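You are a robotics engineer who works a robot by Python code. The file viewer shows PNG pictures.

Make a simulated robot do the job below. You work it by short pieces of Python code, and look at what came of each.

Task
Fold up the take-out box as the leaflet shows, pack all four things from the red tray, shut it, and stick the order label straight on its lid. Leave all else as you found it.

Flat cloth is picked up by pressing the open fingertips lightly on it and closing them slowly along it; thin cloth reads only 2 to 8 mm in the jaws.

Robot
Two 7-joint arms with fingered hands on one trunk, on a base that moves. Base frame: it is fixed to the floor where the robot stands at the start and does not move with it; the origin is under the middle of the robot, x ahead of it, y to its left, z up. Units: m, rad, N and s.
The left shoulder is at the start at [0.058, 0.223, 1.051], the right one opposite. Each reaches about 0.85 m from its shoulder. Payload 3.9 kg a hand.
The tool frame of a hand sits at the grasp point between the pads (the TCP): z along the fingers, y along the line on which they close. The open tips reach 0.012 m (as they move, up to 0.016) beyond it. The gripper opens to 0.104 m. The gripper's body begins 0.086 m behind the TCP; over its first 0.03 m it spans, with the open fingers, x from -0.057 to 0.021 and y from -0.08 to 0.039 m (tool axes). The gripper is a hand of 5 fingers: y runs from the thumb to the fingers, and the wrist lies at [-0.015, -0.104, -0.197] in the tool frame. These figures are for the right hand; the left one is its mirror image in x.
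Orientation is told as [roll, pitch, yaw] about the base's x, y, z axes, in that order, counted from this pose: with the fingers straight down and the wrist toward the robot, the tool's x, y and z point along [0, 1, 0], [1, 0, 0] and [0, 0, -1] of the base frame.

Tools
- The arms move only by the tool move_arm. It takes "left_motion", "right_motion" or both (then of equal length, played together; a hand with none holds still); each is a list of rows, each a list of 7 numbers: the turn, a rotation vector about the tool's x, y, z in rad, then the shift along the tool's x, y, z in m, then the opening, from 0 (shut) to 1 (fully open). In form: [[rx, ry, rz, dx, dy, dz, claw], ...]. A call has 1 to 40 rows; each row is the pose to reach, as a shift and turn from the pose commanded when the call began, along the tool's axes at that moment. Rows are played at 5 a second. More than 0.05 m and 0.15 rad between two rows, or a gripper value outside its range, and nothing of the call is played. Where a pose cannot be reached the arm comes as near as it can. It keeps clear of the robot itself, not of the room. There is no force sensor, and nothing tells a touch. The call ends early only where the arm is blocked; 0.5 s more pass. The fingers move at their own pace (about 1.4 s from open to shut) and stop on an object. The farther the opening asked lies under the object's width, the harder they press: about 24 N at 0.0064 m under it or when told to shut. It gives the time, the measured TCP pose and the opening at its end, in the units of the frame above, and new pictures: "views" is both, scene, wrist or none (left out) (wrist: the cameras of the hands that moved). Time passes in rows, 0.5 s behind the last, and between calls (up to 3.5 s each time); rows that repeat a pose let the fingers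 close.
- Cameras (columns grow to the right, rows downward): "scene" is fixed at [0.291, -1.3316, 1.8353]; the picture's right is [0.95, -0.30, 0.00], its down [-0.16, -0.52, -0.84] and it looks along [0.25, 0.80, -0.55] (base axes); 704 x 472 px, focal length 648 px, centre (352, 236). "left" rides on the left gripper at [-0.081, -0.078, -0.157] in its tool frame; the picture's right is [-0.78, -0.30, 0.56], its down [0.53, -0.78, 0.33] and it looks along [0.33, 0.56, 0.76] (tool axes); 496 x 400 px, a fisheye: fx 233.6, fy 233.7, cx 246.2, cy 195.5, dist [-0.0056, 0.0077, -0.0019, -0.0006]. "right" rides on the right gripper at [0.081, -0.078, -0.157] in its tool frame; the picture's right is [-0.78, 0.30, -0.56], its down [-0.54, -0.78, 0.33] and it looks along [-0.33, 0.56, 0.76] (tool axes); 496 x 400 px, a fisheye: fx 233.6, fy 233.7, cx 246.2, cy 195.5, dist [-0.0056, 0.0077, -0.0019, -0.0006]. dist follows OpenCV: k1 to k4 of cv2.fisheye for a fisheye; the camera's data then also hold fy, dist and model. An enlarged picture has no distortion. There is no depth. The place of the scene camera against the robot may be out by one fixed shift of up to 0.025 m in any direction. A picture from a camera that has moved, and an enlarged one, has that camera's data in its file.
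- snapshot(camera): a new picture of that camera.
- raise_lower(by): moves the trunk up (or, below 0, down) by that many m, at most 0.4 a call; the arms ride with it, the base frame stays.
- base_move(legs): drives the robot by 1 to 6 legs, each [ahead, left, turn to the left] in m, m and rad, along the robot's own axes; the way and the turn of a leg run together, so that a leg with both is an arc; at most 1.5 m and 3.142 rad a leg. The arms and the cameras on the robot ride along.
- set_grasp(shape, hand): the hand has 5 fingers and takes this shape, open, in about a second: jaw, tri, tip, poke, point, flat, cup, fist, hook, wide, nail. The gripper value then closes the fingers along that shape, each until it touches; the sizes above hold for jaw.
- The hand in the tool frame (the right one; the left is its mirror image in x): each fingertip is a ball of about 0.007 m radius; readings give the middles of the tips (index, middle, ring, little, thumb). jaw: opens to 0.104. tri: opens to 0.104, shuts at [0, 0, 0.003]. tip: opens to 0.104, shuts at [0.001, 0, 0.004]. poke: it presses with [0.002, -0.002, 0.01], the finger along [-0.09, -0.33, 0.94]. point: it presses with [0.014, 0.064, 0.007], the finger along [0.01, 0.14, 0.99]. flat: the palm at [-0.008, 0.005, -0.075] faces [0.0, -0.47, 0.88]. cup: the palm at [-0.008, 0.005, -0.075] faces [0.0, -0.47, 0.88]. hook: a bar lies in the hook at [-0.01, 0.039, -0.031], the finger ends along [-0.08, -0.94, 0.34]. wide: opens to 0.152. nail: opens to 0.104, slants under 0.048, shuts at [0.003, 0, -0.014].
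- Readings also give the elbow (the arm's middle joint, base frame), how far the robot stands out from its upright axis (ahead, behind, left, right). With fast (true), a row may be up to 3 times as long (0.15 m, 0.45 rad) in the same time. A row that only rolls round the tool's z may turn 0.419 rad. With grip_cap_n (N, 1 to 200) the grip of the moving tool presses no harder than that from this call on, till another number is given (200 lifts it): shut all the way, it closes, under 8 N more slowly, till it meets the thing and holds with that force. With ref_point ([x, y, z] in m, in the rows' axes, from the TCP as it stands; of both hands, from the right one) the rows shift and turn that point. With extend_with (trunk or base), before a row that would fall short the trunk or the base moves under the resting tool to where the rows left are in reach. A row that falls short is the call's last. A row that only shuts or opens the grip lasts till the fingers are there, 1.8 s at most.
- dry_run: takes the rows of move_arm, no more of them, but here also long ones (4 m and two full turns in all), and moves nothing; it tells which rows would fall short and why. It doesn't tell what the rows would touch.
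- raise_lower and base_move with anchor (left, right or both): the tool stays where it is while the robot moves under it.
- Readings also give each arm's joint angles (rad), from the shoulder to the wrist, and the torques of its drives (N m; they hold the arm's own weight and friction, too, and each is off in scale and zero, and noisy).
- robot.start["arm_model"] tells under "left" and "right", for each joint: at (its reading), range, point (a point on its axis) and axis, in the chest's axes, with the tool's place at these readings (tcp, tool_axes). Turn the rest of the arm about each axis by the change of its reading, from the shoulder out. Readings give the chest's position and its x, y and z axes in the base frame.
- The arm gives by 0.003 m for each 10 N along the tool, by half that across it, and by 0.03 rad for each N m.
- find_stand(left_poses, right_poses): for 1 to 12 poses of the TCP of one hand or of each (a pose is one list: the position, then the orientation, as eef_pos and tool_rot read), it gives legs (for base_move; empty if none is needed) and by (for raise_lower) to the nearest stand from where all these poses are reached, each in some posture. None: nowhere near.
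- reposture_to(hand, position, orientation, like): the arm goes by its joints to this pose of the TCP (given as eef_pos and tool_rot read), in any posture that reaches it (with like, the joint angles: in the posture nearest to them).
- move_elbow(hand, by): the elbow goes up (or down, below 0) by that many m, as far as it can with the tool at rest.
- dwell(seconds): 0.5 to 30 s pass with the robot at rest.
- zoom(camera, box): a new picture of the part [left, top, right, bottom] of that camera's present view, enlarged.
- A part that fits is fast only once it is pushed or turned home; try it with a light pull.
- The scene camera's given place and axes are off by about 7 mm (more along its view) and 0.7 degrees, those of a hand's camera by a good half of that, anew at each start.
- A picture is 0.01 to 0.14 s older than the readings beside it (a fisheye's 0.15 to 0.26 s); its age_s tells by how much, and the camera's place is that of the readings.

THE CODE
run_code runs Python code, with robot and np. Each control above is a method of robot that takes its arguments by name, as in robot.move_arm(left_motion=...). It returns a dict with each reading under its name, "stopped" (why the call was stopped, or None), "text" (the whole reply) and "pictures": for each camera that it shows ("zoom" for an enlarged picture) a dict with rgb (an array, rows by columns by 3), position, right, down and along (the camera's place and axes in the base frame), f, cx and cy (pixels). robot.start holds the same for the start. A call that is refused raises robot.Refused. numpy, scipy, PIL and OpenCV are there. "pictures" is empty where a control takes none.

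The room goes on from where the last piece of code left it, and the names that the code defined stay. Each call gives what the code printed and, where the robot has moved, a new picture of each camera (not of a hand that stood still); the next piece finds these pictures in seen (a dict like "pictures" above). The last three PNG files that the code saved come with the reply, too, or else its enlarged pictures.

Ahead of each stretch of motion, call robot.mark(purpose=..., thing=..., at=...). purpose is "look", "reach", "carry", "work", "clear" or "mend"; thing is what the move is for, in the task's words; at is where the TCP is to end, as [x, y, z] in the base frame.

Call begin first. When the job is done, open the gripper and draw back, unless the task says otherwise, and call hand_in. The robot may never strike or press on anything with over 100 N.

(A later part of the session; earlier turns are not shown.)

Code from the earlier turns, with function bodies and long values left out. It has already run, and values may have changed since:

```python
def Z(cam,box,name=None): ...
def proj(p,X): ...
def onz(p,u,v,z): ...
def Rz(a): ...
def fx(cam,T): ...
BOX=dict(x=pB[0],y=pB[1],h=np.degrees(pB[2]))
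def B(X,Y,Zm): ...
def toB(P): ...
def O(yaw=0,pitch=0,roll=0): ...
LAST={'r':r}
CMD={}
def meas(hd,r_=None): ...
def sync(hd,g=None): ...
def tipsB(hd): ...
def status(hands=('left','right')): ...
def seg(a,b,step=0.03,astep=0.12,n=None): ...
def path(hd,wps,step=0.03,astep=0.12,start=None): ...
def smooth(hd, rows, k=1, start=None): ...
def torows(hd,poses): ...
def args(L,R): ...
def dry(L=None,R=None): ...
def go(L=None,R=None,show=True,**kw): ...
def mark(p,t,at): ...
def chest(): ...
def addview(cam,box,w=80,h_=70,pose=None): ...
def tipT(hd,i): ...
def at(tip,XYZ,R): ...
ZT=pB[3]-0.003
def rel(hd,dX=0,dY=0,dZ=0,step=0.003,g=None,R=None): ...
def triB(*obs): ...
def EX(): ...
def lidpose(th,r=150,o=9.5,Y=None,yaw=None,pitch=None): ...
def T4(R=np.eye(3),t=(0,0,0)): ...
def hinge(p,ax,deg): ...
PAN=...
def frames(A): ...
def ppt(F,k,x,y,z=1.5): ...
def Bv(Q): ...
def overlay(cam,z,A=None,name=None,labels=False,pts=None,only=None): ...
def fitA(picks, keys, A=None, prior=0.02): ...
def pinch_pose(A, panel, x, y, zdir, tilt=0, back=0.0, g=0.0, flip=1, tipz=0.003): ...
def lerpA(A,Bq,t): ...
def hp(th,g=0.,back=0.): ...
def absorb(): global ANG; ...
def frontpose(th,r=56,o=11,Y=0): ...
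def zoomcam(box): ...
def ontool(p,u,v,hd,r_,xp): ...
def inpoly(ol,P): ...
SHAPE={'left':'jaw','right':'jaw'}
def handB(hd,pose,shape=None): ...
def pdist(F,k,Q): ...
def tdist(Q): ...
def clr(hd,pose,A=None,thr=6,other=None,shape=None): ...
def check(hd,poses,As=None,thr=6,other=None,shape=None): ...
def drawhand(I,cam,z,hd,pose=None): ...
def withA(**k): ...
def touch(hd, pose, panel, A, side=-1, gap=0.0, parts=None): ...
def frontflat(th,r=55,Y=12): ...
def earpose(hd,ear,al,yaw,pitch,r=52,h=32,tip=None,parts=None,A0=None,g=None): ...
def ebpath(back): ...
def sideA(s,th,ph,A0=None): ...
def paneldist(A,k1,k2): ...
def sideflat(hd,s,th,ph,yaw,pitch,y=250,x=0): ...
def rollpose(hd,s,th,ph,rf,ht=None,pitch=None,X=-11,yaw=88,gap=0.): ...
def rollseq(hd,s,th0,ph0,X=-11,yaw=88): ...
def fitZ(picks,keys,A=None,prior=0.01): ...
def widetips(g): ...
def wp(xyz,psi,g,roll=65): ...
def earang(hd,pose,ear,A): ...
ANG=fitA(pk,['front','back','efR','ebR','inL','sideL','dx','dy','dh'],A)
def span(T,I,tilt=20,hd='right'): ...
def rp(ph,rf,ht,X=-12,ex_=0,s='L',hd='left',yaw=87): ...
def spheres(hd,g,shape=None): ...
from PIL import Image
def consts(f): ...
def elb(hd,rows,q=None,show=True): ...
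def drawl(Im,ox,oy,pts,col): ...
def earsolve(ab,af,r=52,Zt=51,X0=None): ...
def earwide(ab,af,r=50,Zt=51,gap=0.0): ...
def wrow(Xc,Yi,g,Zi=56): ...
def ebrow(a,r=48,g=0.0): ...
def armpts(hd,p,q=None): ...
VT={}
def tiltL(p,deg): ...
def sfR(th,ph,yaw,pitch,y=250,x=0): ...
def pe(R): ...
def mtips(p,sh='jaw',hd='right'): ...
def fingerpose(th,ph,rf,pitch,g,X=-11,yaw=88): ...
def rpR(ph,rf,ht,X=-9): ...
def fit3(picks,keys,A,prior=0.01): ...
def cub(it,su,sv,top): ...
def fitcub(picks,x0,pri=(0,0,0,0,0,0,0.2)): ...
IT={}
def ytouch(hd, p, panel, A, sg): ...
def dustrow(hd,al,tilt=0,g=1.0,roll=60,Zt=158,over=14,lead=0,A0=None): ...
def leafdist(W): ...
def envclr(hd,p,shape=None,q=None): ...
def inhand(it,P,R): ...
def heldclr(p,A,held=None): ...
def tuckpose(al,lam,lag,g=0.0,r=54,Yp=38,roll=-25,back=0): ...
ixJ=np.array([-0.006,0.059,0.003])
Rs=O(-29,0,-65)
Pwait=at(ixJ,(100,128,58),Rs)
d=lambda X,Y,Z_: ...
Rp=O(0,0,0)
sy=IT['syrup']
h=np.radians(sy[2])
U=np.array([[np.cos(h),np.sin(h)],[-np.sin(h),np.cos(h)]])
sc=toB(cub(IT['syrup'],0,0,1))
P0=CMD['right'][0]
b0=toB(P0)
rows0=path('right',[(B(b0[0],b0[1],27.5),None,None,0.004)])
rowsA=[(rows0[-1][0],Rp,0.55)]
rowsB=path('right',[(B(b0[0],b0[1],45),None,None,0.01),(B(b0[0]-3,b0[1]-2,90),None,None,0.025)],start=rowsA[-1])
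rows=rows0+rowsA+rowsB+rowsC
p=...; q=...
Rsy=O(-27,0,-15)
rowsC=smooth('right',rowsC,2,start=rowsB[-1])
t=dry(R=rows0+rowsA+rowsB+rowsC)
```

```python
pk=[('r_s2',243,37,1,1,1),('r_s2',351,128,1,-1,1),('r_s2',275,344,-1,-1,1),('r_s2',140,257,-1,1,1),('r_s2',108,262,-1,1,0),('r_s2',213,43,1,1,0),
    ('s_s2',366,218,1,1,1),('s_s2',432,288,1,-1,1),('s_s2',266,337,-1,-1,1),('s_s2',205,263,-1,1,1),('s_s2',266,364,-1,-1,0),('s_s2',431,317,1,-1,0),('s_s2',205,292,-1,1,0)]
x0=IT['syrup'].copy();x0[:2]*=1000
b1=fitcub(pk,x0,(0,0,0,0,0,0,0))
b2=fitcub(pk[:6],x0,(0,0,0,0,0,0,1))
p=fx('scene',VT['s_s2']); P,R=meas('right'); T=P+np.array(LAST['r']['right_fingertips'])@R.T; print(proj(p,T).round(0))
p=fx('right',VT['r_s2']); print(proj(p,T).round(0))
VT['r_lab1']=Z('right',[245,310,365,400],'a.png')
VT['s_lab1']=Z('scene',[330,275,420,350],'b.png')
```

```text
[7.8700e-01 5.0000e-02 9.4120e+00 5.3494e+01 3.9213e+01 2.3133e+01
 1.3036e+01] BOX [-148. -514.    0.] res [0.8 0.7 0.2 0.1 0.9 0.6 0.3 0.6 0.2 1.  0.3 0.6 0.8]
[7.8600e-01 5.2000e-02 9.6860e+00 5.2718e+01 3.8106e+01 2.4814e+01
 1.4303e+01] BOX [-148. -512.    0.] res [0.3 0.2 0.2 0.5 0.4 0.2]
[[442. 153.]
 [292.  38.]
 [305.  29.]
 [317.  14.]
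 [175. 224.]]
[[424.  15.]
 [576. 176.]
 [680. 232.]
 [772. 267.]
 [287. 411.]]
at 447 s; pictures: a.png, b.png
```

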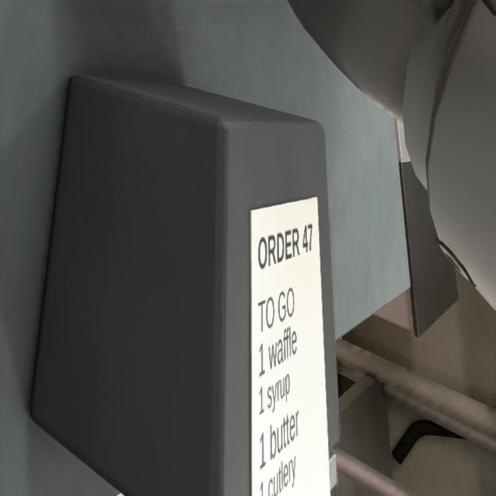

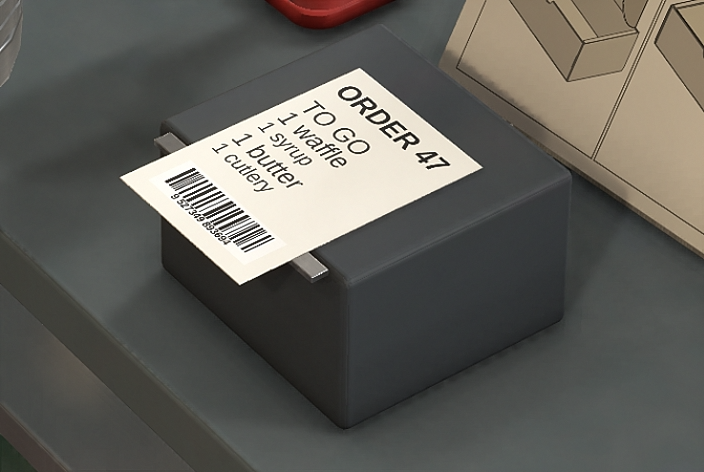

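```python
IT['syrup']=np.r_[(b1[:5]+b2[:5])/2,24,13.8]
Rsy=O(-26.5,0,-15)
rows=path('right',[(B(-145.3,-509.8,35),Rsy,0.62,0.012),(B(-145.3,-509.8,24),Rsy,0.62,0.006)])
rows+= [rows[-1],(rows[-1][0],Rsy,0.4),(rows[-1][0],Rsy,0.4),(rows[-1][0],Rsy,0.4)]
t=dry(R=rows)
if t.startswith('every'):
    mark('reach','syrup',rows[-1][0])
    go(R=rows,grip_cap_n=8)
    Z('right',[175,170,295,290],'a.png'); Z('scene',[345,230,410,280],'c.png')
```

```text
every row is in reach
right fingertips at the last pose, as now bent (base frame): [[0.83, 0.058, 0.81], [0.782, 0.055, 0.862], [0.782, 0.041, 0.873], [0.782, 0.031, 0.883], [0.745, 0.044, 0.811]]
t 452.4 stopped None
right tcp [-146.7 -510.6   23.8] err [-1.4 -0.8 -0.2] rot err [-0.1 -0.  -0.1] w 0.0499 q [ 1.27  1.21 -1.13  1.88  0.74 -1.44  0.91]
   index [-118.9 -525.8   20.1] middle [-147.8 -502.3   80.6] thumb [-177.3 -496.4   20.7] tq [10.86, 5.7, 7.63, 0.52, -0.88, 0.27, 0.0]
at 454 s; pictures: scene, right, a.png, c.png
```

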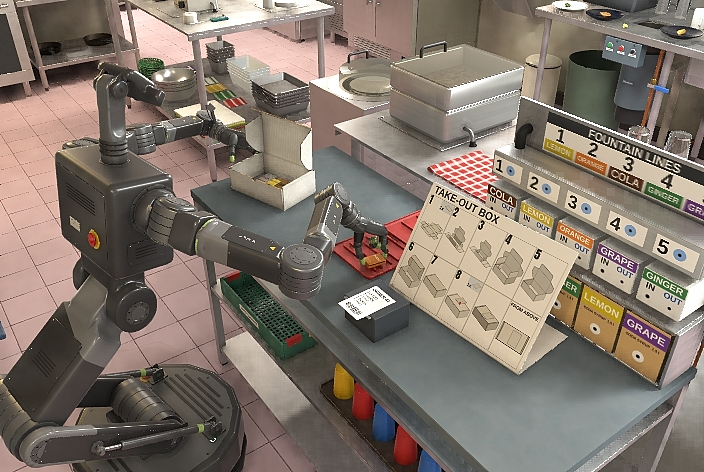

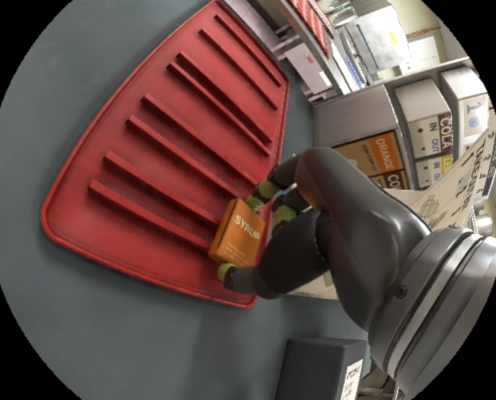

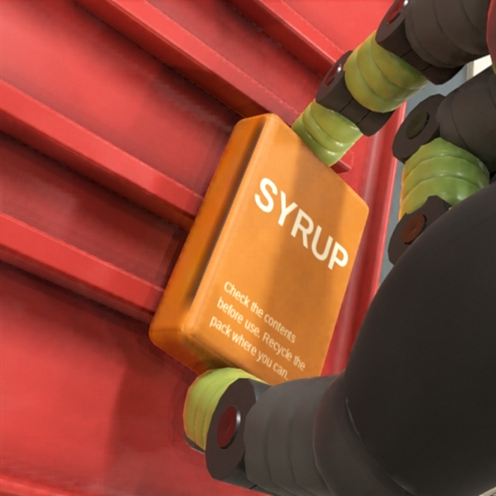

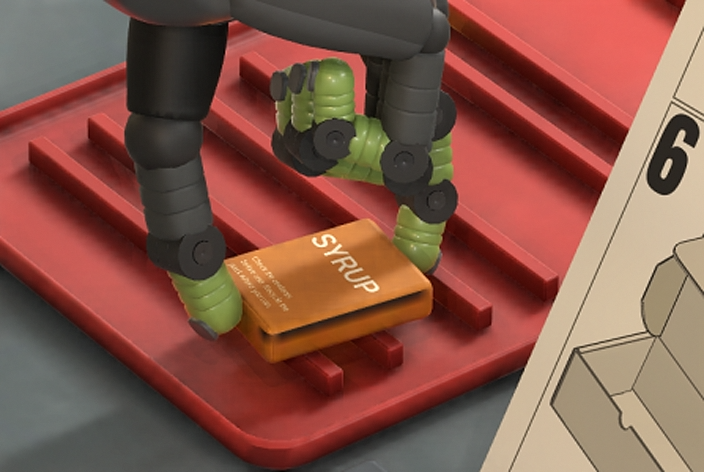

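```python
P,R=meas('right'); it=IT['syrup'].copy(); HELD=inhand(it,P,R)
Rp=O(0,0,-15)
rowsA=path('right',[(B(-145.3,-509.8,44),None,None,0.01)])
rowsB=path('right',[(B(-138,-485,85),O(-25,0,-15)),(B(-100,-300,118),O(-12,0,-15)),(B(-70,-150,122),O(-3,0,-15)),(B(-55,-65,120),Rp),(B(-15,-45,110),Rp),(B(6,-43,85),Rp)],step=0.04,start=rowsA[-1])
rowsB=smooth('right',rowsB,2,start=rowsA[-1])
rowsC=path('right',[(B(6,-43,43),Rp,None,0.021),(B(6,-43,28.5),Rp,None,0.007)],start=rowsB[-1])
rows=rowsA+rowsB+rowsC; print(len(rows))
check('right',rows,None,14)
for p in rows: 
    h=heldclr(p,ANG)
    if h: print(toB(p[0]).round(0),h)
t=dry(R=rows)
```

```text
24
23 [  6. -43.  28.] {'floor': 'index_tip 12'}
every row is in reach
right fingertips at the last pose, as now bent (base frame): [[0.662, 0.537, 0.815], [0.629, 0.522, 0.878], [0.636, 0.51, 0.889], [0.642, 0.502, 0.896], [0.609, 0.499, 0.816]]
at 456 s; pictures: scene
```

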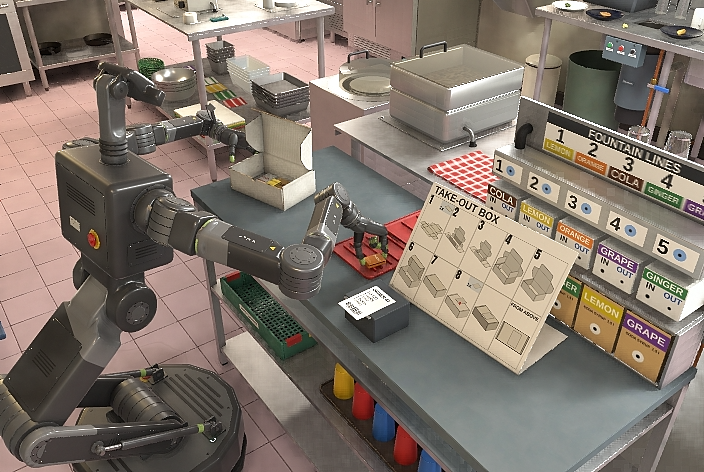

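```python
mark('carry','syrup',rows[-1][0])
go(R=rows)
Z('right',[150,150,330,330],'a.png'); zl=Z('left',[210,120,420,330],'b.png')
```

```text
t 462.0 stopped None
right tcp [  4.2 -44.4  33.1] err [-1.8 -1.4  4.6] rot err [ 0.1 -0.1 -0.1] w 0.0498 q [ 1.59 -0.01 -1.46  1.23  0.71 -1.52  1.01]
   index [ 36.5 -45.9  29.8] middle [  1.3 -38.   92.8] thumb [-28.2 -43.6  30.2] tq [12.8, -0.27, 4.48, -0.57, -0.1, 0.04, -0.06]
at 463 s; pictures: scene, right, a.png, b.png
```

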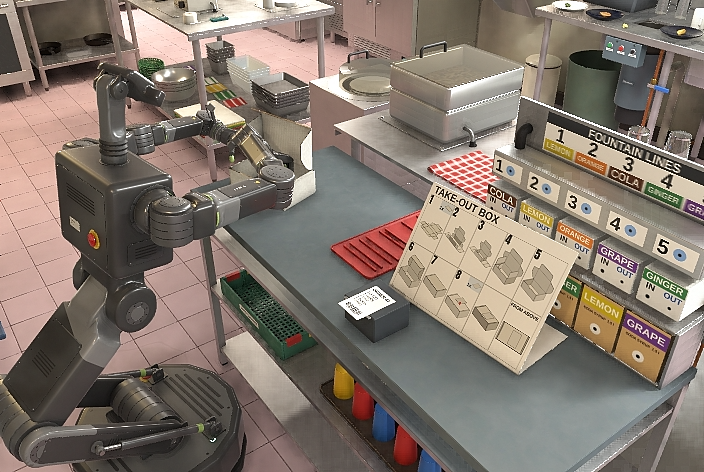

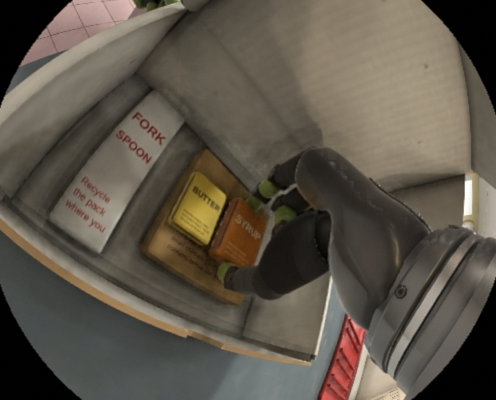

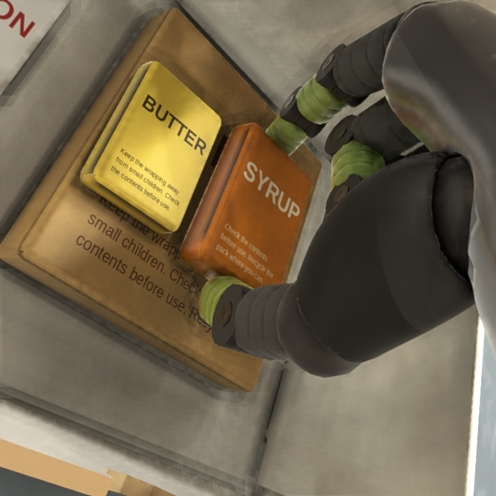

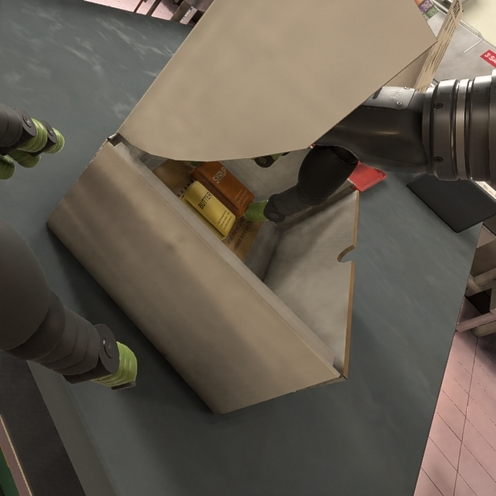

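```python
print(ANG); print({k:v for k,v in PAN.items() if k in ('lid','tuck','dustL','dustR','front','back')})
print(ixJ, toB(Pwait), BOX)
```

```text
{'front': np.float64(86.91940113155101), 'back': np.float64(86.54368815751884), 'lid': np.float64(1.7877175180715703), 'tuck': np.float64(61.304013169917276), 'efL': 90, 'ebL': 90, 'dustL': np.float64(79.7676449496754), 'sideL': 90, 'rimL': 85, 'inL': 95, 'efR': 90, 'ebR': 90, 'dustR': np.float64(78.65863425725713), 'sideR': 90, 'rimR': 85, 'inR': 95, 'dx': 0.0, 'dy': 0.0, 'dz': 0.0, 'dh': 0.0, 'rx': 0.0, 'ry': 0.0}
{'front': ('floor', (-74.3, 0), (0, 1, 0), [(-74.3, -115), (-152.3, -115), (-152.3, -10.6), (-145, -8), (-141.7, 0), (-145, 8), (-152.3, 10.6), (-152.3, 115), (-74.3, 115)]), 'back': ('floor', (74.3, 0), (0, -1, 0), [(74.3, -115), (152.7, -115), (152.7, 115), (74.3, 115)]), 'lid': ('back', (152.7, 0), (0, -1, 0), [(152.7, -106.5), (298, -106.5), (298, 106.5), (152.7, 106.5)]), 'tuck': ('lid', (298, 0), (0, -1, 0), [(298, -102.6), (347, -102.6), (355, -101), (362.5, -96), (367, -89), (368.7, -81), (368.7, 81), (367, 89), (362.5, 96), (355, 101), (347, 102.6), (298, 102.6)]), 'dustL': ('lid', (0, 106.5), (1, 0, 0), [(154.5, 106.5), (156.5, 117), (162, 129), (170.5, 141), (183, 153), (198, 164.5), (216.5, 176.2), (266.8, 176.2), (290.9, 106.5)]), 'dustR': ('lid', (0, -106.5), (-1, 0, 0), [(154.5, -106.5), (156.5, -117), (162, -129), (170.5, -141), (183, -153), (198, -164.5), (216.5, -176.2), (266.8, -176.2), (290.9, -106.5)])}
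[-0.006  0.059  0.003] [ 54.09300131 159.27822701  53.83000806] {'x': np.float64(0.6055293542377714), 'y': np.float64(0.5528218502584907), 'h': np.float64(35.94583956753897)}
at 463 s; pictures: none, as the robot has not moved
```

```python
def thumbT(g): return np.array([0,-0.008-0.052*g,0.003-0.001*g])
def closeA(lam,t,**k):
    du=np.interp(lam,[2,40],[79.5,88]); return withA(lid=lam,tuck=t,dustL=du,dustR=du,**k)
def closepose(lam,t,r,g,pitch,Yp=55,roll=0,rho=7,yaw=0,A=None):
    A=A or closeA(lam,t); F=frames(A); c=ppt(F,'tuck',298+r,Yp,-rho); R=O(yaw,pitch,roll)
    return (at(thumbT(g),c,R),R,g),A
def tipgap(A):
    F=frames(A); tip=ppt(F,'tuck',368.7,0,0); ft=ppt(F,'front',-152.3,50,3)
    return tip.round(1),ft.round(1)
for lam,t in ((55,98),(60,98),(62,100),(64,100),(66,100),(70,99),(75,96),(80,93),(85,91),(90,90),(93,89)):
    print(lam,t,tipgap(closeA(lam,t)))
# friction need
sched=[(2,61.3),(6,67),(12,74),(20,81),(30,87),(40,92),(50,97),(58,100),(65,101),(70,100),(75,98)]
r=54;pit=-20;prev=None
for lam,t in sched:
    th=lam+t
    if prev is not None: r-=7*np.radians(th-prev)
    prev=th
    Mt=min(0.25,0.25*(t-61.3)/36); Ml=min(0.25,0.25*(lam-1.8)/36)+0.04*(lam>15)-0.025*np.sin(np.radians(lam))
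    N=Mt/(r/1000)+1e-6; T=(Ml-N*(r+145.3*np.cos(np.radians(t)))/1000)/(0.1453*np.sin(np.radians(t)))
    print(lam,t,'r',round(r,1),'N',round(N,1),'T',round(T,2),'ratio',round(T/N,2))
for g in (0.5,0.6,0.7):
  for pit in (-10,-20,-30):
    out=[]
    for lam,t,r in ((2,61.3,54),(20,81,49.4),(40,92,45.6),(58,100,42.4),(65,101,41.5),(75,98,40.6)):
        p,A=closepose(lam,t,r,g,pit); out.append((lam,clr('right',p,A,8,shape='jaw')))
    print(g,pit,armpts('right',closepose(2,61.3,54,g,pit)[0])[1:]); 
    for o in out: print('    ',o)
```

```text
55 98 (array([-71.9,   0. , 109.9]), array([-77. ,  50. ,  79.5]))
60 98 (array([-73.9,   0. ,  96.7]), array([-77. ,  50. ,  79.5]))
62 100 (array([-72.2,   0. ,  90.3]), array([-77. ,  50. ,  79.5]))
64 100 (array([-72.5,   0. ,  85. ]), array([-77. ,  50. ,  79.5]))
66 100 (array([-72.5,   0. ,  79.8]), array([-77. ,  50. ,  79.5]))
70 99 (array([-73.4,   0. ,  69.5]), array([-77. ,  50. ,  79.5]))
75 96 (array([-75.5,   0. ,  57. ]), array([-77. ,  50. ,  79.5]))
80 93 (array([-76.6,   0. ,  44.3]), array([-77. ,  50. ,  79.5]))
85 91 (array([-75.4,   0. ,  31.2]), array([-77. ,  50. ,  79.5]))
90 90 (array([-71.8,   0. ,  18. ]), array([-77. ,  50. ,  79.5]))
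93 89 (array([-69.6,   0. ,  10.3]), array([-77. ,  50. ,  79.5]))
2 61.3 r 54 N 0.0 T 0.0 ratio 4050.85
6 67 r 52.8 N 0.7 T -0.42 ratio -0.55
12 74 r 51.2 N 1.7 T -0.66 ratio -0.38
20 81 r 49.4 N 2.8 T -0.29 ratio -0.11
30 87 r 47.4 N 3.8 T 0.11 ratio 0.03
40 92 r 45.6 N 4.7 T 0.58 ratio 0.12
50 97 r 43.8 N 5.7 T 0.85 ratio 0.15
58 100 r 42.4 N 5.9 T 1.17 ratio 0.2
65 101 r 41.5 N 6.0 T 1.29 ratio 0.21
70 100 r 41.0 N 6.1 T 1.19 ratio 0.2
75 98 r 40.6 N 6.2 T 0.98 ratio 0.16
0.5 -10 (array([-282., -146.,  345.]), array([-64.,  40., 444.]), 0.2, 0.02)
     (2, {'tuck': 'thumb_tip -1'})
     (20, {'tuck': 'thumb_tip -1'})
     (40, {'lid': 'middle_tip 3, index_tip 4, ring_tip 6', 'tuck': 'thumb_tip -1'})
     (58, {'lid': 'middle_tip -7, index_tip -6, ring_tip -3', 'tuck': 'thumb_tip -1, thumb 6'})
     (65, {'lid': 'index_tip -9, middle_tip -8, ring_tip -8', 'tuck': 'thumb_tip -1, thumb 4'})
     (75, {'front': 'thumb_tip -1', 'lid': 'ring_tip -10, index -7, middle_tip -7', 'tuck': 'thumb_tip -1, thumb 3'})
0.5 -20 (array([-267., -190.,  328.]), array([-94.,  40., 423.]), 0.1, 0.16)
     (2, {'tuck': 'thumb_tip -1'})
     (20, {'tuck': 'thumb_tip -1'})
     (40, {'lid': 'middle_tip 8', 'tuck': 'thumb_tip -1'})
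     (58, {'lid': 'middle_tip 1, index_tip 1, ring_tip 4', 'tuck': 'thumb_tip -1'})
     (65, {'lid': 'middle_tip -3, index_tip -3, ring_tip 0', 'tuck': 'thumb_tip -1, thumb 7'})
     (75, {'front': 'thumb_tip -1', 'lid': 'index_tip -9, middle_tip -9, ring_tip -7', 'tuck': 'thumb_tip -1, thumb 5'})
0.5 -30 (array([-261., -216.,  314.]), array([-121.,   40.,  397.]), 0.0, 0.24)
     (2, {'tuck': 'thumb_tip -1, thumb 7'})
     (20, {'tuck': 'thumb_tip -1'})
     (40, {'tuck': 'thumb_tip -1'})
     (58, {'lid': 'middle_tip 7, index_tip 7', 'tuck': 'thumb_tip -1'})
     (65, {'lid': 'middle_tip 4, index_tip 4, ring_tip 7', 'tuck': 'thumb_tip -1'})
     (75, {'front': 'thumb_tip -1', 'lid': 'middle_tip -2, index_tip -2, ring_tip 1', 'tuck': 'thumb_tip -1, thumb 8'})
0.6 -10 (array([-287., -139.,  354.]), array([-59.,  39., 444.]), 0.9, 0.0)
     (2, {'tuck': 'thumb_tip -1'})
     (20, {'tuck': 'thumb_tip -1'})
     (40, {'tuck': 'thumb_tip -1'})
     (58, {'lid': 'middle_tip 1, index_tip 1, ring_tip 4', 'tuck': 'thumb_tip -1, thumb 6'})
     (65, {'lid': 'middle_tip -5, index_tip -5, ring_tip -2', 'tuck': 'thumb_tip -1, thumb 4'})
     (75, {'front': 'thumb_tip -1', 'lid': 'index_tip -9, ring_tip -8, middle_tip -8', 'tuck': 'thumb_tip -1, thumb 2'})
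0.6 -20 (array([-268., -186.,  330.]), array([-89.,  40., 425.]), 0.1, 0.14)
     (2, {'tuck': 'thumb_tip -1'})
     (20, {'tuck': 'thumb_tip -1'})
     (40, {'tuck': 'thumb_tip -1'})
     (58, {'tuck': 'thumb_tip -1, thumb 8'})
     (65, {'lid': 'middle_tip 5, index_tip 5, ring_tip 8', 'tuck': 'thumb_tip -1, thumb 6'})
     (75, {'front': 'thumb_tip -1', 'lid': 'middle_tip -5, index_tip -4, ring_tip -1', 'tuck': 'thumb_tip -1, thumb 4'})
0.6 -30 (array([-261., -212.,  316.]), array([-116.,   40.,  400.]), 0.0, 0.23)
     (2, {'tuck': 'thumb_tip -2, thumb 8'})
     (20, {'tuck': 'thumb_tip -2'})
     (40, {'tuck': 'thumb_tip -1'})
     (58, {'tuck': 'thumb_tip -1'})
     (65, {'tuck': 'thumb_tip -1'})
     (75, {'front': 'thumb_tip -1', 'lid': 'middle_tip 5, index_tip 6', 'tuck': 'thumb_tip -1, thumb 7'})
0.7 -10 (array([-290., -138.,  360.]), array([-57.,  37., 444.]), 3.9, 0.0)
     (2, {'tuck': 'thumb_tip -1'})
     (20, {'tuck': 'thumb_tip -1'})
     (40, {'tuck': 'thumb_tip -1'})
     (58, {'tuck': 'thumb_tip -1, thumb 5'})
     (65, {'lid': 'middle_tip 1, index_tip 1, ring_tip 5', 'tuck': 'thumb_tip -1, thumb 3'})
     (75, {'front': 'thumb_tip -1', 'lid': 'index_tip -10, middle_tip -9, ring_tip -7', 'tuck': 'thumb_tip -1, thumb 1'})
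0.7 -20 (array([-269., -181.,  332.]), array([-84.,  40., 426.]), 0.1, 0.13)
     (2, {'tuck': 'thumb_tip -1'})
     (20, {'tuck': 'thumb_tip -1'})
     (40, {'tuck': 'thumb_tip -1'})
     (58, {'tuck': 'thumb_tip -1, thumb 7'})
     (65, {'tuck': 'thumb_tip -1, thumb 5'})
     (75, {'front': 'thumb_tip -1', 'lid': 'middle_tip 2, index_tip 2, ring_tip 6', 'tuck': 'thumb_tip -1, thumb 4'})
0.7 -30 (array([-262., -209.,  318.]), array([-112.,   40.,  402.]), 0.0, 0.22)
     (2, {'tuck': 'thumb_tip -1'})
     (20, {'tuck': 'thumb_tip -1'})
     (40, {'tuck': 'thumb_tip -1'})
     (58, {'tuck': 'thumb_tip -1'})
     (65, {'tuck': 'thumb_tip -1, thumb 8'})
     (75, {'front': 'thumb_tip -1', 'tuck': 'thumb_tip -1, thumb 6'})
at 463 s; pictures: none, as the robot has not moved
```

```python
PIT=-25; GC=0.55
p1,A1=closepose(1.8,61.3,54,GC,PIT); print(toB(p1[0]))
Rc=p1[1]; P0=CMD['right'][0]; b0=toB(P0); c1=toB(p1[0])
rowsA=[(B(b0[0],b0[1],31.5),CMD['right'][1],0.4),(B(b0[0],b0[1],31.5),CMD['right'][1],0.64)]
rowsB=path('right',[(B(b0[0],b0[1],48),None,None,0.009),(B(b0[0]-3,b0[1]+2,90),None,None,0.022)],start=rowsA[-1])
rowsC=path('right',[(B(-40,-15,150),O(0,-10,-10),0.62),(B(-45,25,265),O(0,-25,0),0.6),(B(5,45,302),Rc,0.6),(B(c1[0]+2,c1[1],c1[2]+24),Rc,0.6)],step=0.035,start=rowsB[-1])
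rowsC=smooth('right',rowsC,2,start=rowsB[-1])
Pbs=at(ixJ,(85.5,76,52),Rs)
rowsL=path('left',[(Pbs+Rz(BOX['h'])@np.array([0.008,0.01,0]),Rs,1.0,0.012),(Pbs,Rs,1.0,0.005)])
print(len(rowsB+rowsC),len(rowsL))
check('right',rowsB+rowsC,None,14); print('left'); check('left',rowsL,None,8)
print(clr('right',(rowsC[-1][0],Rc,1.0),None,20))
print(armpts('right',rowsC[-1])[1:])
dry(L=rowsL,R=rowsB+rowsC)
for lam,t in sched[::2]+[(93,89)]:
    A=closeA(lam,t); p,_=closepose(min(lam,72),t,45,GC,PIT); print(lam,clr('left',rowsL[-1],A,15,p))
```

```text
[ 73.06088189  55.         277.30991464]
16 7
14 [ 52.  52. 302.] {'tuck': 'thumb_tip 13'}
left
3 [ 45. 120.  48.] {'back': 'index_tip 6, index 8'}
4 [ 42. 116.  48.] {'back': 'index_tip 3, index 5, middle_tip 8', 'ebL': 'index 7'}
5 [ 40. 113.  48.] {'back': 'index_tip 1, index 2, middle_tip 5', 'ebL': 'index 5'}
6 [ 37. 110.  48.] {'back': 'index_tip -2, index -0, middle_tip 2', 'lid': 'index 6', 'ebL': 'index 3', 'dustL': 'index 7', 'sideL': 'index 6'}
{'tuck': 'thumb_tip 3, thumb 20'}
(array([-268., -194.,  337.]), array([-103.,   40.,  436.]), 0.1, 0.17)
every row is in reach
left fingertips at the last pose, as now bent (base frame): [[0.629, 0.663, 0.844], [0.63, 0.67, 0.829], [0.63, 0.68, 0.815], [0.625, 0.704, 0.809], [0.513, 0.654, 0.839]]
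right fingertips at the last pose, as now bent (base frame): [[0.659, 0.657, 1.101], [0.617, 0.615, 1.144], [0.623, 0.6, 1.149], [0.628, 0.589, 1.153], [0.611, 0.623, 1.075]]
2 {'back': 'index_tip -2, index -0, middle_tip 2', 'lid': 'index 6', 'efL': 'thumb_tip 13', 'ebL': 'index 3', 'dustL': 'index 7', 'sideL': 'index 6, thumb_tip 11', 'rimL': 'index 12', 'inL': 'index 10', 'table': 'little_tip 8, little 12, ring_tip 14'}
12 {'back': 'index_tip -2, index -0, middle_tip 2', 'lid': 'index 6', 'efL': 'thumb_tip 13', 'ebL': 'index 3', 'dustL': 'index 8', 'sideL': 'index 6, thumb_tip 11', 'rimL': 'index 12', 'inL': 'index 10', 'table': 'little_tip 8, little 12, ring_tip 14'}
30 {'back': 'index_tip -2, index -0, middle_tip 2', 'lid': 'index 6', 'efL': 'thumb_tip 13', 'ebL': 'index 3', 'dustL': 'index 8', 'sideL': 'index 6, thumb_tip 11', 'rimL': 'index 12', 'inL': 'index 10', 'table': 'little_tip 8, little 12, ring_tip 14'}
50 {'back': 'index_tip -2, index -0, middle_tip 2', 'lid': 'index 6', 'efL': 'thumb_tip 13', 'ebL': 'index 3', 'dustL': 'index 8', 'sideL': 'index 6, thumb_tip 11', 'rimL': 'index 12', 'inL': 'index 10', 'table': 'little_tip 8, little 12, ring_tip 14'}
65 {'back': 'index_tip -2, index -0, middle_tip 2', 'lid': 'index 6', 'efL': 'thumb_tip 13', 'ebL': 'index 3', 'dustL': 'index 8', 'sideL': 'index 6, thumb_tip 11', 'rimL': 'index 12', 'inL': 'index 10', 'table': 'little_tip 8, little 12, ring_tip 14'}
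75 {'back': 'index_tip -2, index -0, middle_tip 2', 'lid': 'index 6', 'efL': 'thumb_tip 13', 'ebL': 'index 3', 'dustL': 'index 7', 'sideL': 'index 6, thumb_tip 11', 'rimL': 'index 12', 'inL': 'index 10', 'table': 'little_tip 8, little 12, ring_tip 14'}
93 {'back': 'index_tip -2, index -0, middle_tip 2', 'lid': 'index 6', 'efL': 'thumb_tip 13', 'ebL': 'index 3', 'dustL': 'index 5', 'sideL': 'index 6, thumb_tip 11', 'rimL': 'index 12', 'inL': 'index 10', 'table': 'little_tip 8, little 12, ring_tip 14'}
at 466 s; pictures: scene
```

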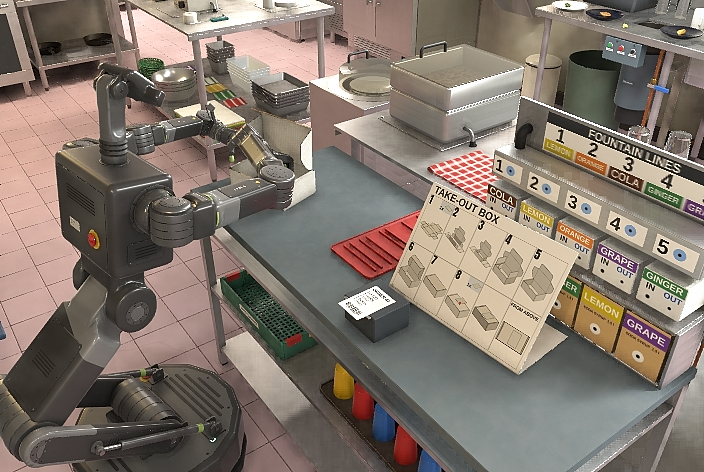

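```python
rowsC=path('right',[(B(-40,-15,150),O(0,-10,-10),0.62),(B(-45,25,265),O(0,-25,0),0.6),(B(5,45,305),Rc,0.6),(B(c1[0]-2,c1[1],c1[2]+31),Rc,0.6)],step=0.035,start=rowsB[-1])
rowsC=smooth('right',rowsC,2,start=rowsB[-1])
print(clr('right',(rowsC[-1][0],Rc,1.0),None,20))
Pbs=at(ixJ,(86,76,51),Rs)
rowsL=[CMD['left']]*4+path('left',[(Pbs+Rz(BOX['h'])@np.array([0.008,0.01,0]),Rs,1.0,0.008),(Pbs,Rs,1.0,0.004)])
check('right',rowsB+rowsC,None,12,other=rowsL)
t=dry(L=rowsL,R=rowsB+rowsC)
if t.startswith('every'):
    mark('clear','syrup',rowsA[-1][0]); go(R=rowsA,show=False)
    mark('reach','box lid',rowsC[-1][0]); go(L=rowsL,R=rowsB+rowsC,show=False,grip_cap_n=200)
    if not LAST['r']['stopped']:
        r=robot.set_grasp(shape='jaw',hand='right'); LAST['r']=r; SHAPE['right']='jaw'; CMD['right']=(CMD['right'][0],CMD['right'][1],1.0)
    status()
    zs=Z('scene',[190,60,350,220]); overlay('scene',zs,ANG,'a.png')
    zr=robot.snapshot(camera='right')['pictures']['right']; overlay('right',zr,ANG,'b.png')
    zl=robot.snapshot(camera='left')['pictures']['left']; overlay('left',zl,ANG,'c.png')
```

```text
{'tuck': 'thumb_tip 11'}
every row is in reach
left fingertips at the last pose, as now bent (base frame): [[0.629, 0.663, 0.844], [0.631, 0.67, 0.828], [0.631, 0.68, 0.814], [0.625, 0.704, 0.808], [0.514, 0.655, 0.838]]
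right fingertips at the last pose, as now bent (base frame): [[0.656, 0.654, 1.108], [0.614, 0.613, 1.15], [0.62, 0.597, 1.156], [0.625, 0.586, 1.16], [0.608, 0.62, 1.082]]
t 474.9 stopped None
left tcp [ 38.9 109.   48. ] err [ 1.5 -0.8  1.1] rot err [ 0.2  0.  -0.3] w 0.0972 q [ 1.36  0.73 -1.25  0.85 -0.57  1.16  2.86]
   index [85.6 75.9 52.7] middle [90.6 80.3 36. ] thumb [-12.9 136.8  46.9] tq [12.65, 2.08, 3.89, 1.81, 1.54, -0.18, -0.01]
right tcp [ 70.9  55.7 306.6] err [-0.2  0.7 -1.8] rot err [ 0.1  0.1 -0.1] w 0.1022 q [ 2.08 -0.2  -1.44  0.93  0.87 -1.25  1.09]
   index [124.8  61.7 327.9] middle [122.5  44.4 324.1] thumb [ 18.   55.6 279.7] tq [17.29, 3.47, 5.53, -1.83, -1.17, 0.61, 0.06]
at 477 s; pictures: scene, right, left, a.png, b.png, c.png
```

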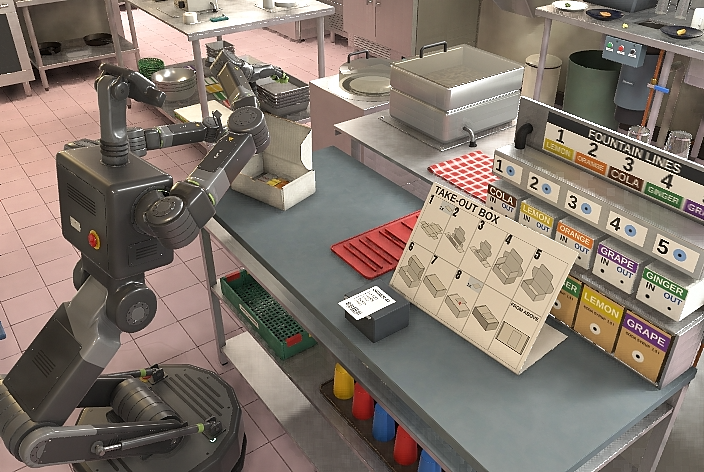

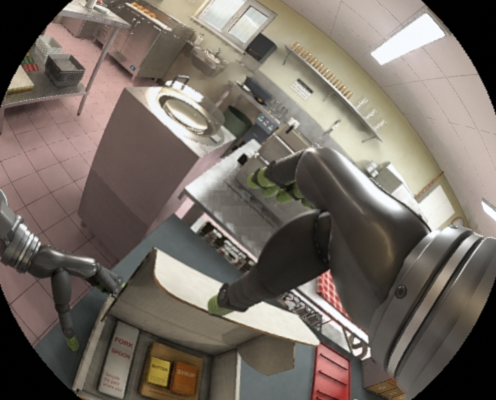

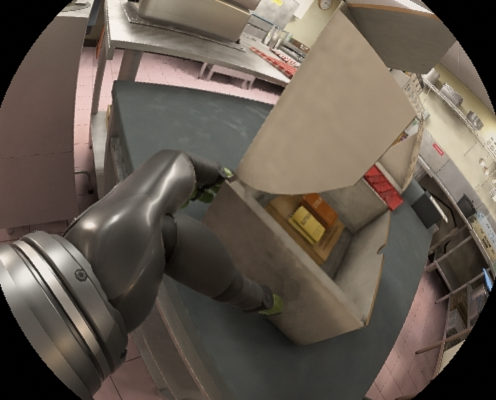

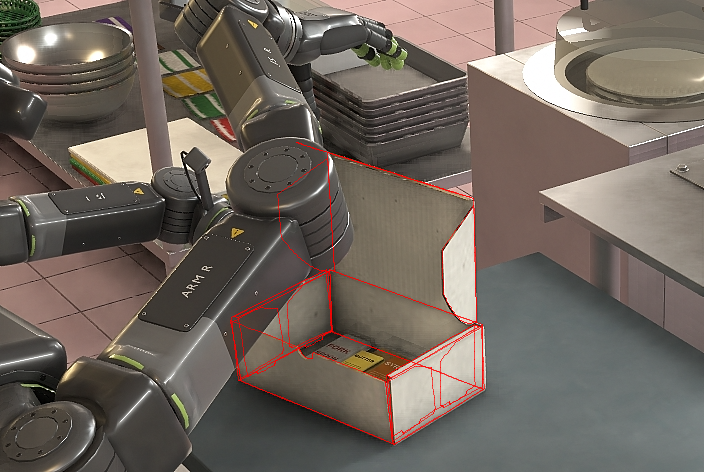

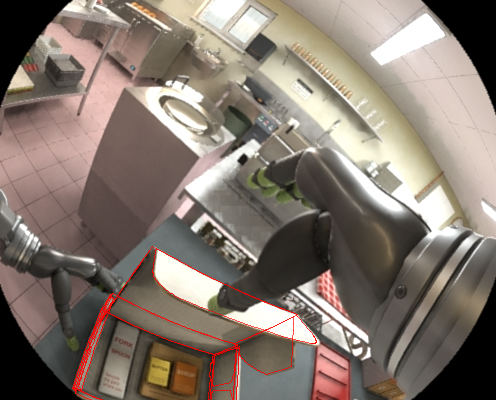

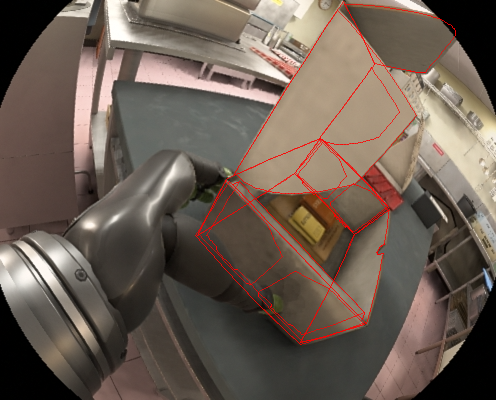

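```python
Z('right',[70,290,260,400],'d.png')
SL=np.array([s[0] for s in sched]);ST=np.array([s[1] for s in sched]); SL[0]=1.8
def tof(lam): return float(np.interp(lam,SL,ST))
def rof(lam): return 54-7*np.radians(lam+tof(lam)-63.1)
OFF=np.array([1.0,0,0.5])
def crow(lam,dt=0,g=GC,pit=PIT,dr=0):
    p,A=closepose(lam,tof(lam)+dt,rof(lam)+dr,g,pit); return (p[0]+Rz(BOX['h'])@OFF/1000,p[1],p[2]),A
pc,_=crow(1.8); P0=CMD['right'][0]
rows=[(P0+(pc[0]-P0)*s,Rc,GC) for s in (0.08,0.2,0.38,0.6,0.82,1.0)]
lams=[3.3,5,7,9,11.5,14,16.5,19,22]
rows+=[crow(l)[0] for l in lams]
print(np.array([toB(p[0]) for p in rows]).round(0))
t=dry(R=rows)
if t.startswith('every'):
    mark('work','box lid',rows[-1][0]); go(R=rows)
    A=crow(22)[1]
    zs=Z('scene',[215,90,335,220]); overlay('scene',zs,A,'a.png',only=['lid','tuck','dustR','front'])
    zr=Z('right',[40,200,340,400]); overlay('right',zr,A,'b.png',only=['lid','tuck','dustL','dustR','front'])
    zl=Z('left',[190,20,460,350]); overlay('left',zl,A,'c.png',only=['lid','tuck','dustL','dustR','front'])
```

```text
[[ 71.  55. 306.]
 [ 72.  55. 302.]
 [ 72.  55. 296.]
 [ 73.  55. 290.]
 [ 73.  55. 283.]
 [ 74.  55. 277.]
 [ 68.  55. 275.]
 [ 63.  55. 271.]
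 [ 56.  55. 268.]
 [ 50.  55. 263.]
 [ 42.  55. 258.]
 [ 35.  55. 253.]
 [ 29.  55. 247.]
 [ 23.  55. 241.]
 [ 16.  55. 235.]]
every row is in reach
right fingertips at the last pose, as now bent (base frame): [[0.626, 0.64, 1.046], [0.638, 0.628, 1.046], [0.646, 0.614, 1.05], [0.647, 0.595, 1.066], [0.544, 0.573, 0.998]]
t 483.4 stopped None
right tcp [ 15.4  53.4 236.9] err [-0.9 -1.6  1.9] rot err [ 0.2  0.2 -0.2] w 0.0571 q [ 2.   -0.06 -1.53  1.35  0.77 -1.37  1.38]
   index [ 49.9  59.5 247.8] middle [ 49.4  42.5 248.4] thumb [-16.2  53.9 220.1] tq [14.66, 3.12, 5.89, -1.67, -0.66, 0.01, -0.08]
at 486 s; pictures: scene, right, a.png, b.png, c.png
```

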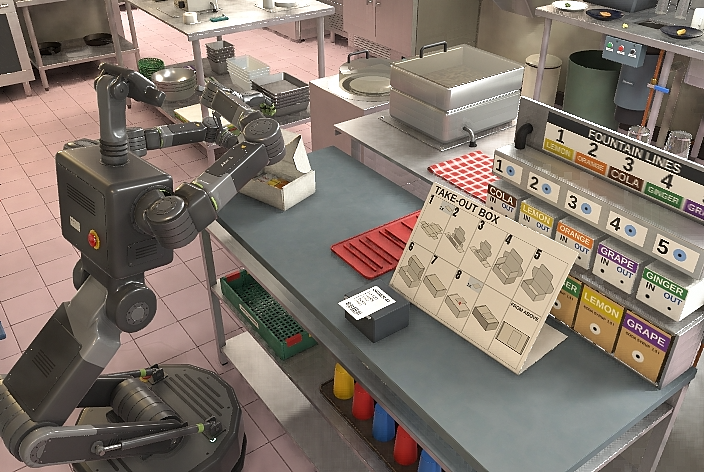

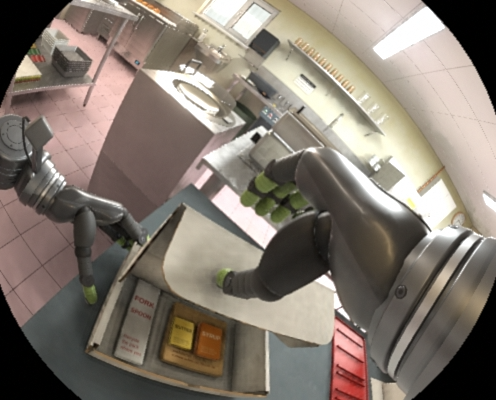

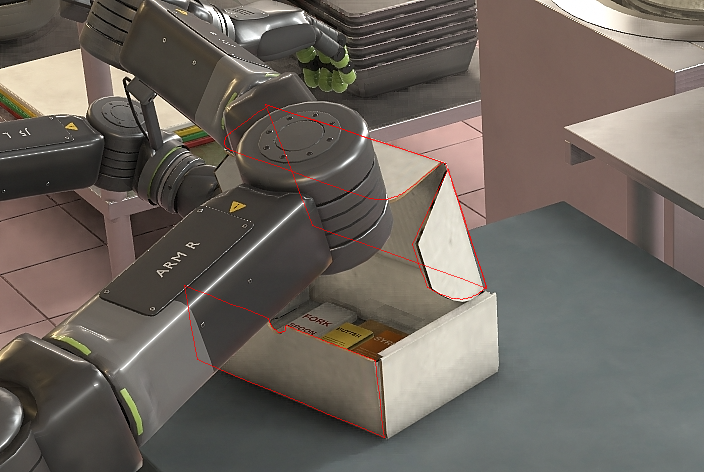

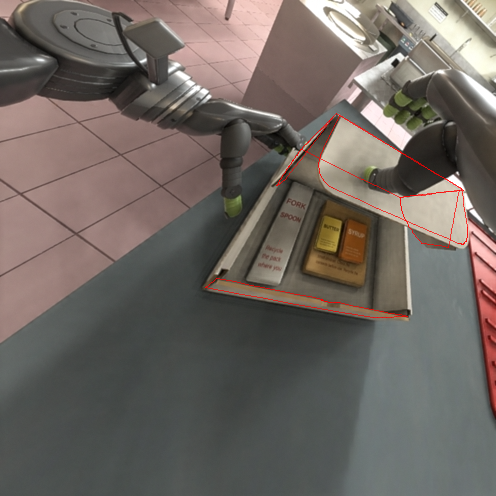

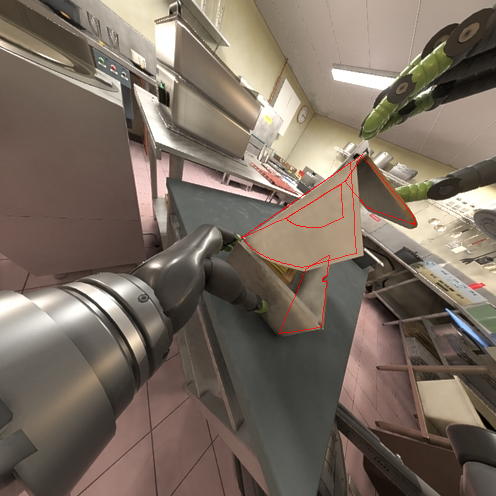

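```python
Z('scene',[280,150,325,195],'a.png')
Z('right',[95,215,175,305],'b.png')
Z('left',[215,150,325,250],'c.png')
```

```text
at 489 s; pictures: a.png, b.png, c.png
```

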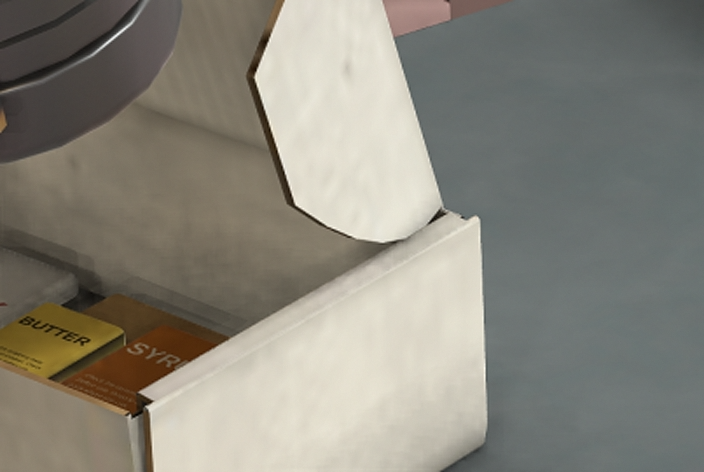

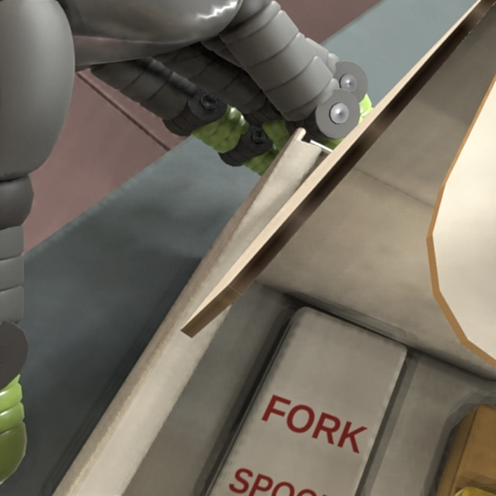

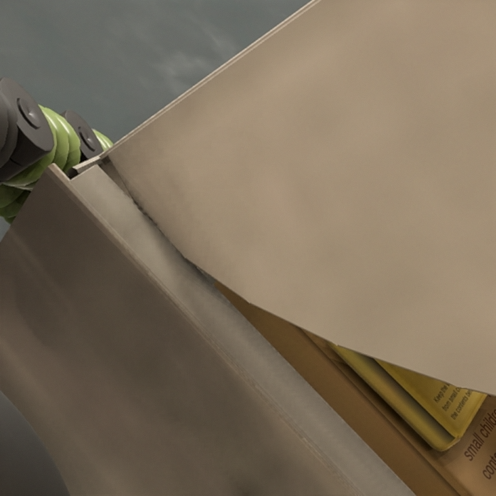

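```python
A=crow(22)[1]
zl=Z('left',[300,20,460,220]); overlay('left',zl,A,'a.png',only=['lid','tuck','dustL'])
zr=Z('right',[110,195,220,305]); overlay('right',zr,A,'b.png',only=['lid','tuck','dustL'])
zs=Z('scene',[275,122,335,182]); overlay('scene',zs,A,'c.png',only=['lid','tuck','dustR'])
print(A['dustL'])
```

```text
83.97368421052632
at 492 s; pictures: a.png, b.png, c.png
```

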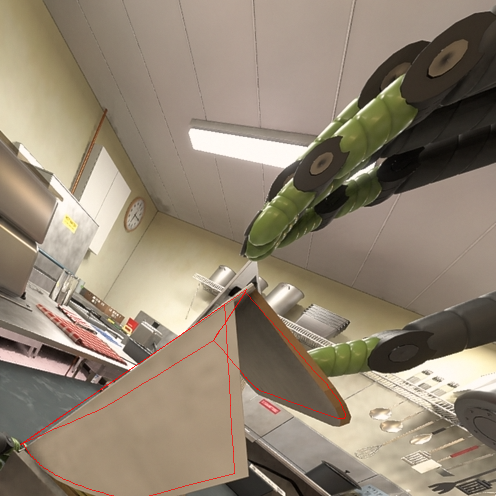

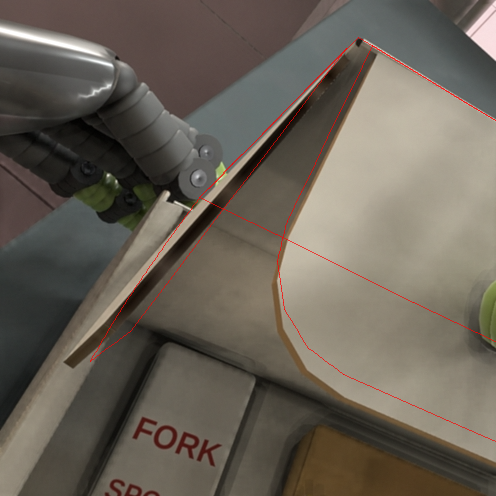

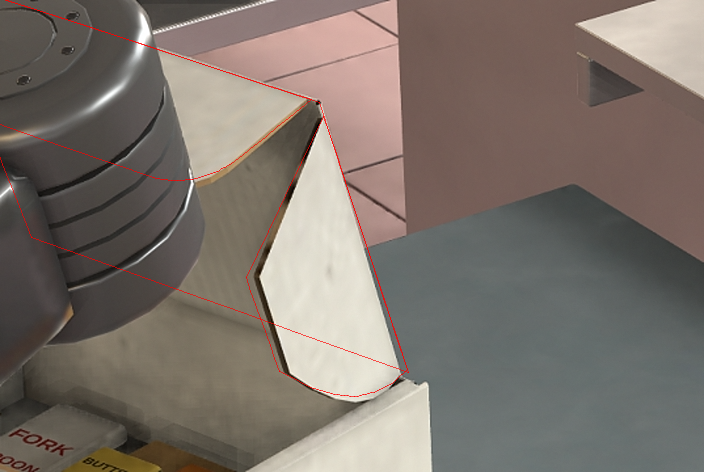

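```python
pk=[('right',zr,70,364,'dustL',266.8,176.2,1.5),('left',zl,248,476,'dustL',266.8,176.2,0),('scene',zs,260,277,'dustR',266.8,-176.2,0),('scene',zs,289,374,'dustR',216.5,-176.2,0),
('right',zr,360,41,'lid',298,106.5,1.5),('scene',zs,319,102,'lid',298,-106.5,1.5),('right',zr,343,399,'tuck',368.7,81,0),('right',zr,279,281,'tuck',347,102.6,0),('left',zl,251,287,'lid',298,106.5,1.5)]
A2=fit3(pk,['lid','tuck','dustL','dustR','dx','dy'],A,0.02)
F=frames(A2)
for k,sg in (('dustL',1),('dustR',-1)):
    print(k,[ppt(F,k,x,y,0).round(1).tolist() for x,y in PAN[k][3][:7]])
for k in ('rimL','inL','sideL'): print(k,PAN[k])
print([ppt(F,'rimL',0,PAN['rimL'][3][i][1],z).round(1) for i in (0,2) for z in (0,3)])
print([ppt(F,'inL',0,PAN['inL'][1][1],z).round(1) for z in (0,3)])
```

```text
{'lid': 20.4, 'tuck': 92.0, 'dustL': 75.5, 'dustR': 79.2, 'dx': -5.6, 'dy': -1.4} res [13.6  2.   0.7  0.5  1.   0.   2.9  9.5  2.4]
dustL [[73.3, 106.5, 81.6], [63.0, 109.1, 80.5], [50.2, 112.2, 82.4], [36.6, 115.2, 87.1], [21.9, 118.2, 95.7], [6.8, 121.0, 106.8], [-9.4, 124.0, 121.2]]
dustR [[73.2, -109.4, 81.6], [62.7, -111.4, 80.5], [49.8, -113.6, 82.3], [36.1, -115.9, 87.0], [21.2, -118.1, 95.5], [6.0, -120.3, 106.5], [-10.4, -122.5, 120.8]]
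rimL ('sideL', (0, 196.5), (1, 0, 0), [(-71.6, 196.5), (-71.3, 203.6), (71.3, 203.6), (71.6, 196.5)])
inL ('rimL', (0, 203.6), (1, 0, 0), [(-71.3, 203.6), (-68.4, 279.4), (-54, 279.4), (-52, 283), (-26, 283), (-24, 279.4), (24, 279.4), (26, 283), (52, 283), (54, 279.4), (68.4, 279.4), (71.3, 203.6)])
sideL ('floor', (0, 117), (1, 0, 0), [(-75.4, 117), (-75.4, 196.5), (75.4, 196.5), (75.4, 117)])
[array([ -5.6, 115.7,  82.5]), array([ -5.6, 115.4,  79.5]), array([ -5.6, 108.6,  83.1]), array([ -5.6, 108.4,  80.1])]
[array([ -5.6, 107. ,  81.6]), array([ -5.6, 110. ,  81.6])]
at 492 s; pictures: none, as the robot has not moved
```

```python
for sub,keys in (([0,4,6],['lid','tuck','dustL']),([1,8],['lid','dustL']),([2,3,5],['lid','dustR']),([0,1,2,3,4,5,6,8],['lid','tuck','dustL','dustR'])):
    A2=fit3([pk[i] for i in sub],keys,A,0.02)
F=frames(A)
for c,z,u,v,k,x,y,zz in pk: print(c,k,x,y,(u,v),proj(fx(c,z),B(*ppt(F,k,x,y,zz))).round(0))
```

```text
{'lid': 24.6, 'tuck': 75.5, 'dustL': 76.5} res [8.  5.4 0.5]
{'lid': 21.6, 'dustL': 75.8} res [7.1 3.6]
{'lid': 21.8, 'dustR': 80.8} res [1.  0.8 0.5]
{'lid': 22.1, 'tuck': 84.2, 'dustL': 74.3, 'dustR': 80.8} res [16.7  7.6  1.6  0.7  1.   0.2  4.8  3.2]
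right dustL 266.8 176.2 (70, 364) [130. 331.]
left dustL 266.8 176.2 (248, 476) [235. 474.]
scene dustR 266.8 -176.2 (260, 277) [249. 278.]
scene dustR 216.5 -176.2 (289, 374) [283. 372.]
right lid 298 106.5 (360, 41) [358.  37.]
scene lid 298 -106.5 (319, 102) [319. 102.]
right tuck 368.7 81 (343, 399) [347. 372.]
right tuck 347 102.6 (279, 281) [290. 218.]
left lid 298 106.5 (251, 287) [247. 290.]
at 492 s; pictures: none, as the robot has not moved
```

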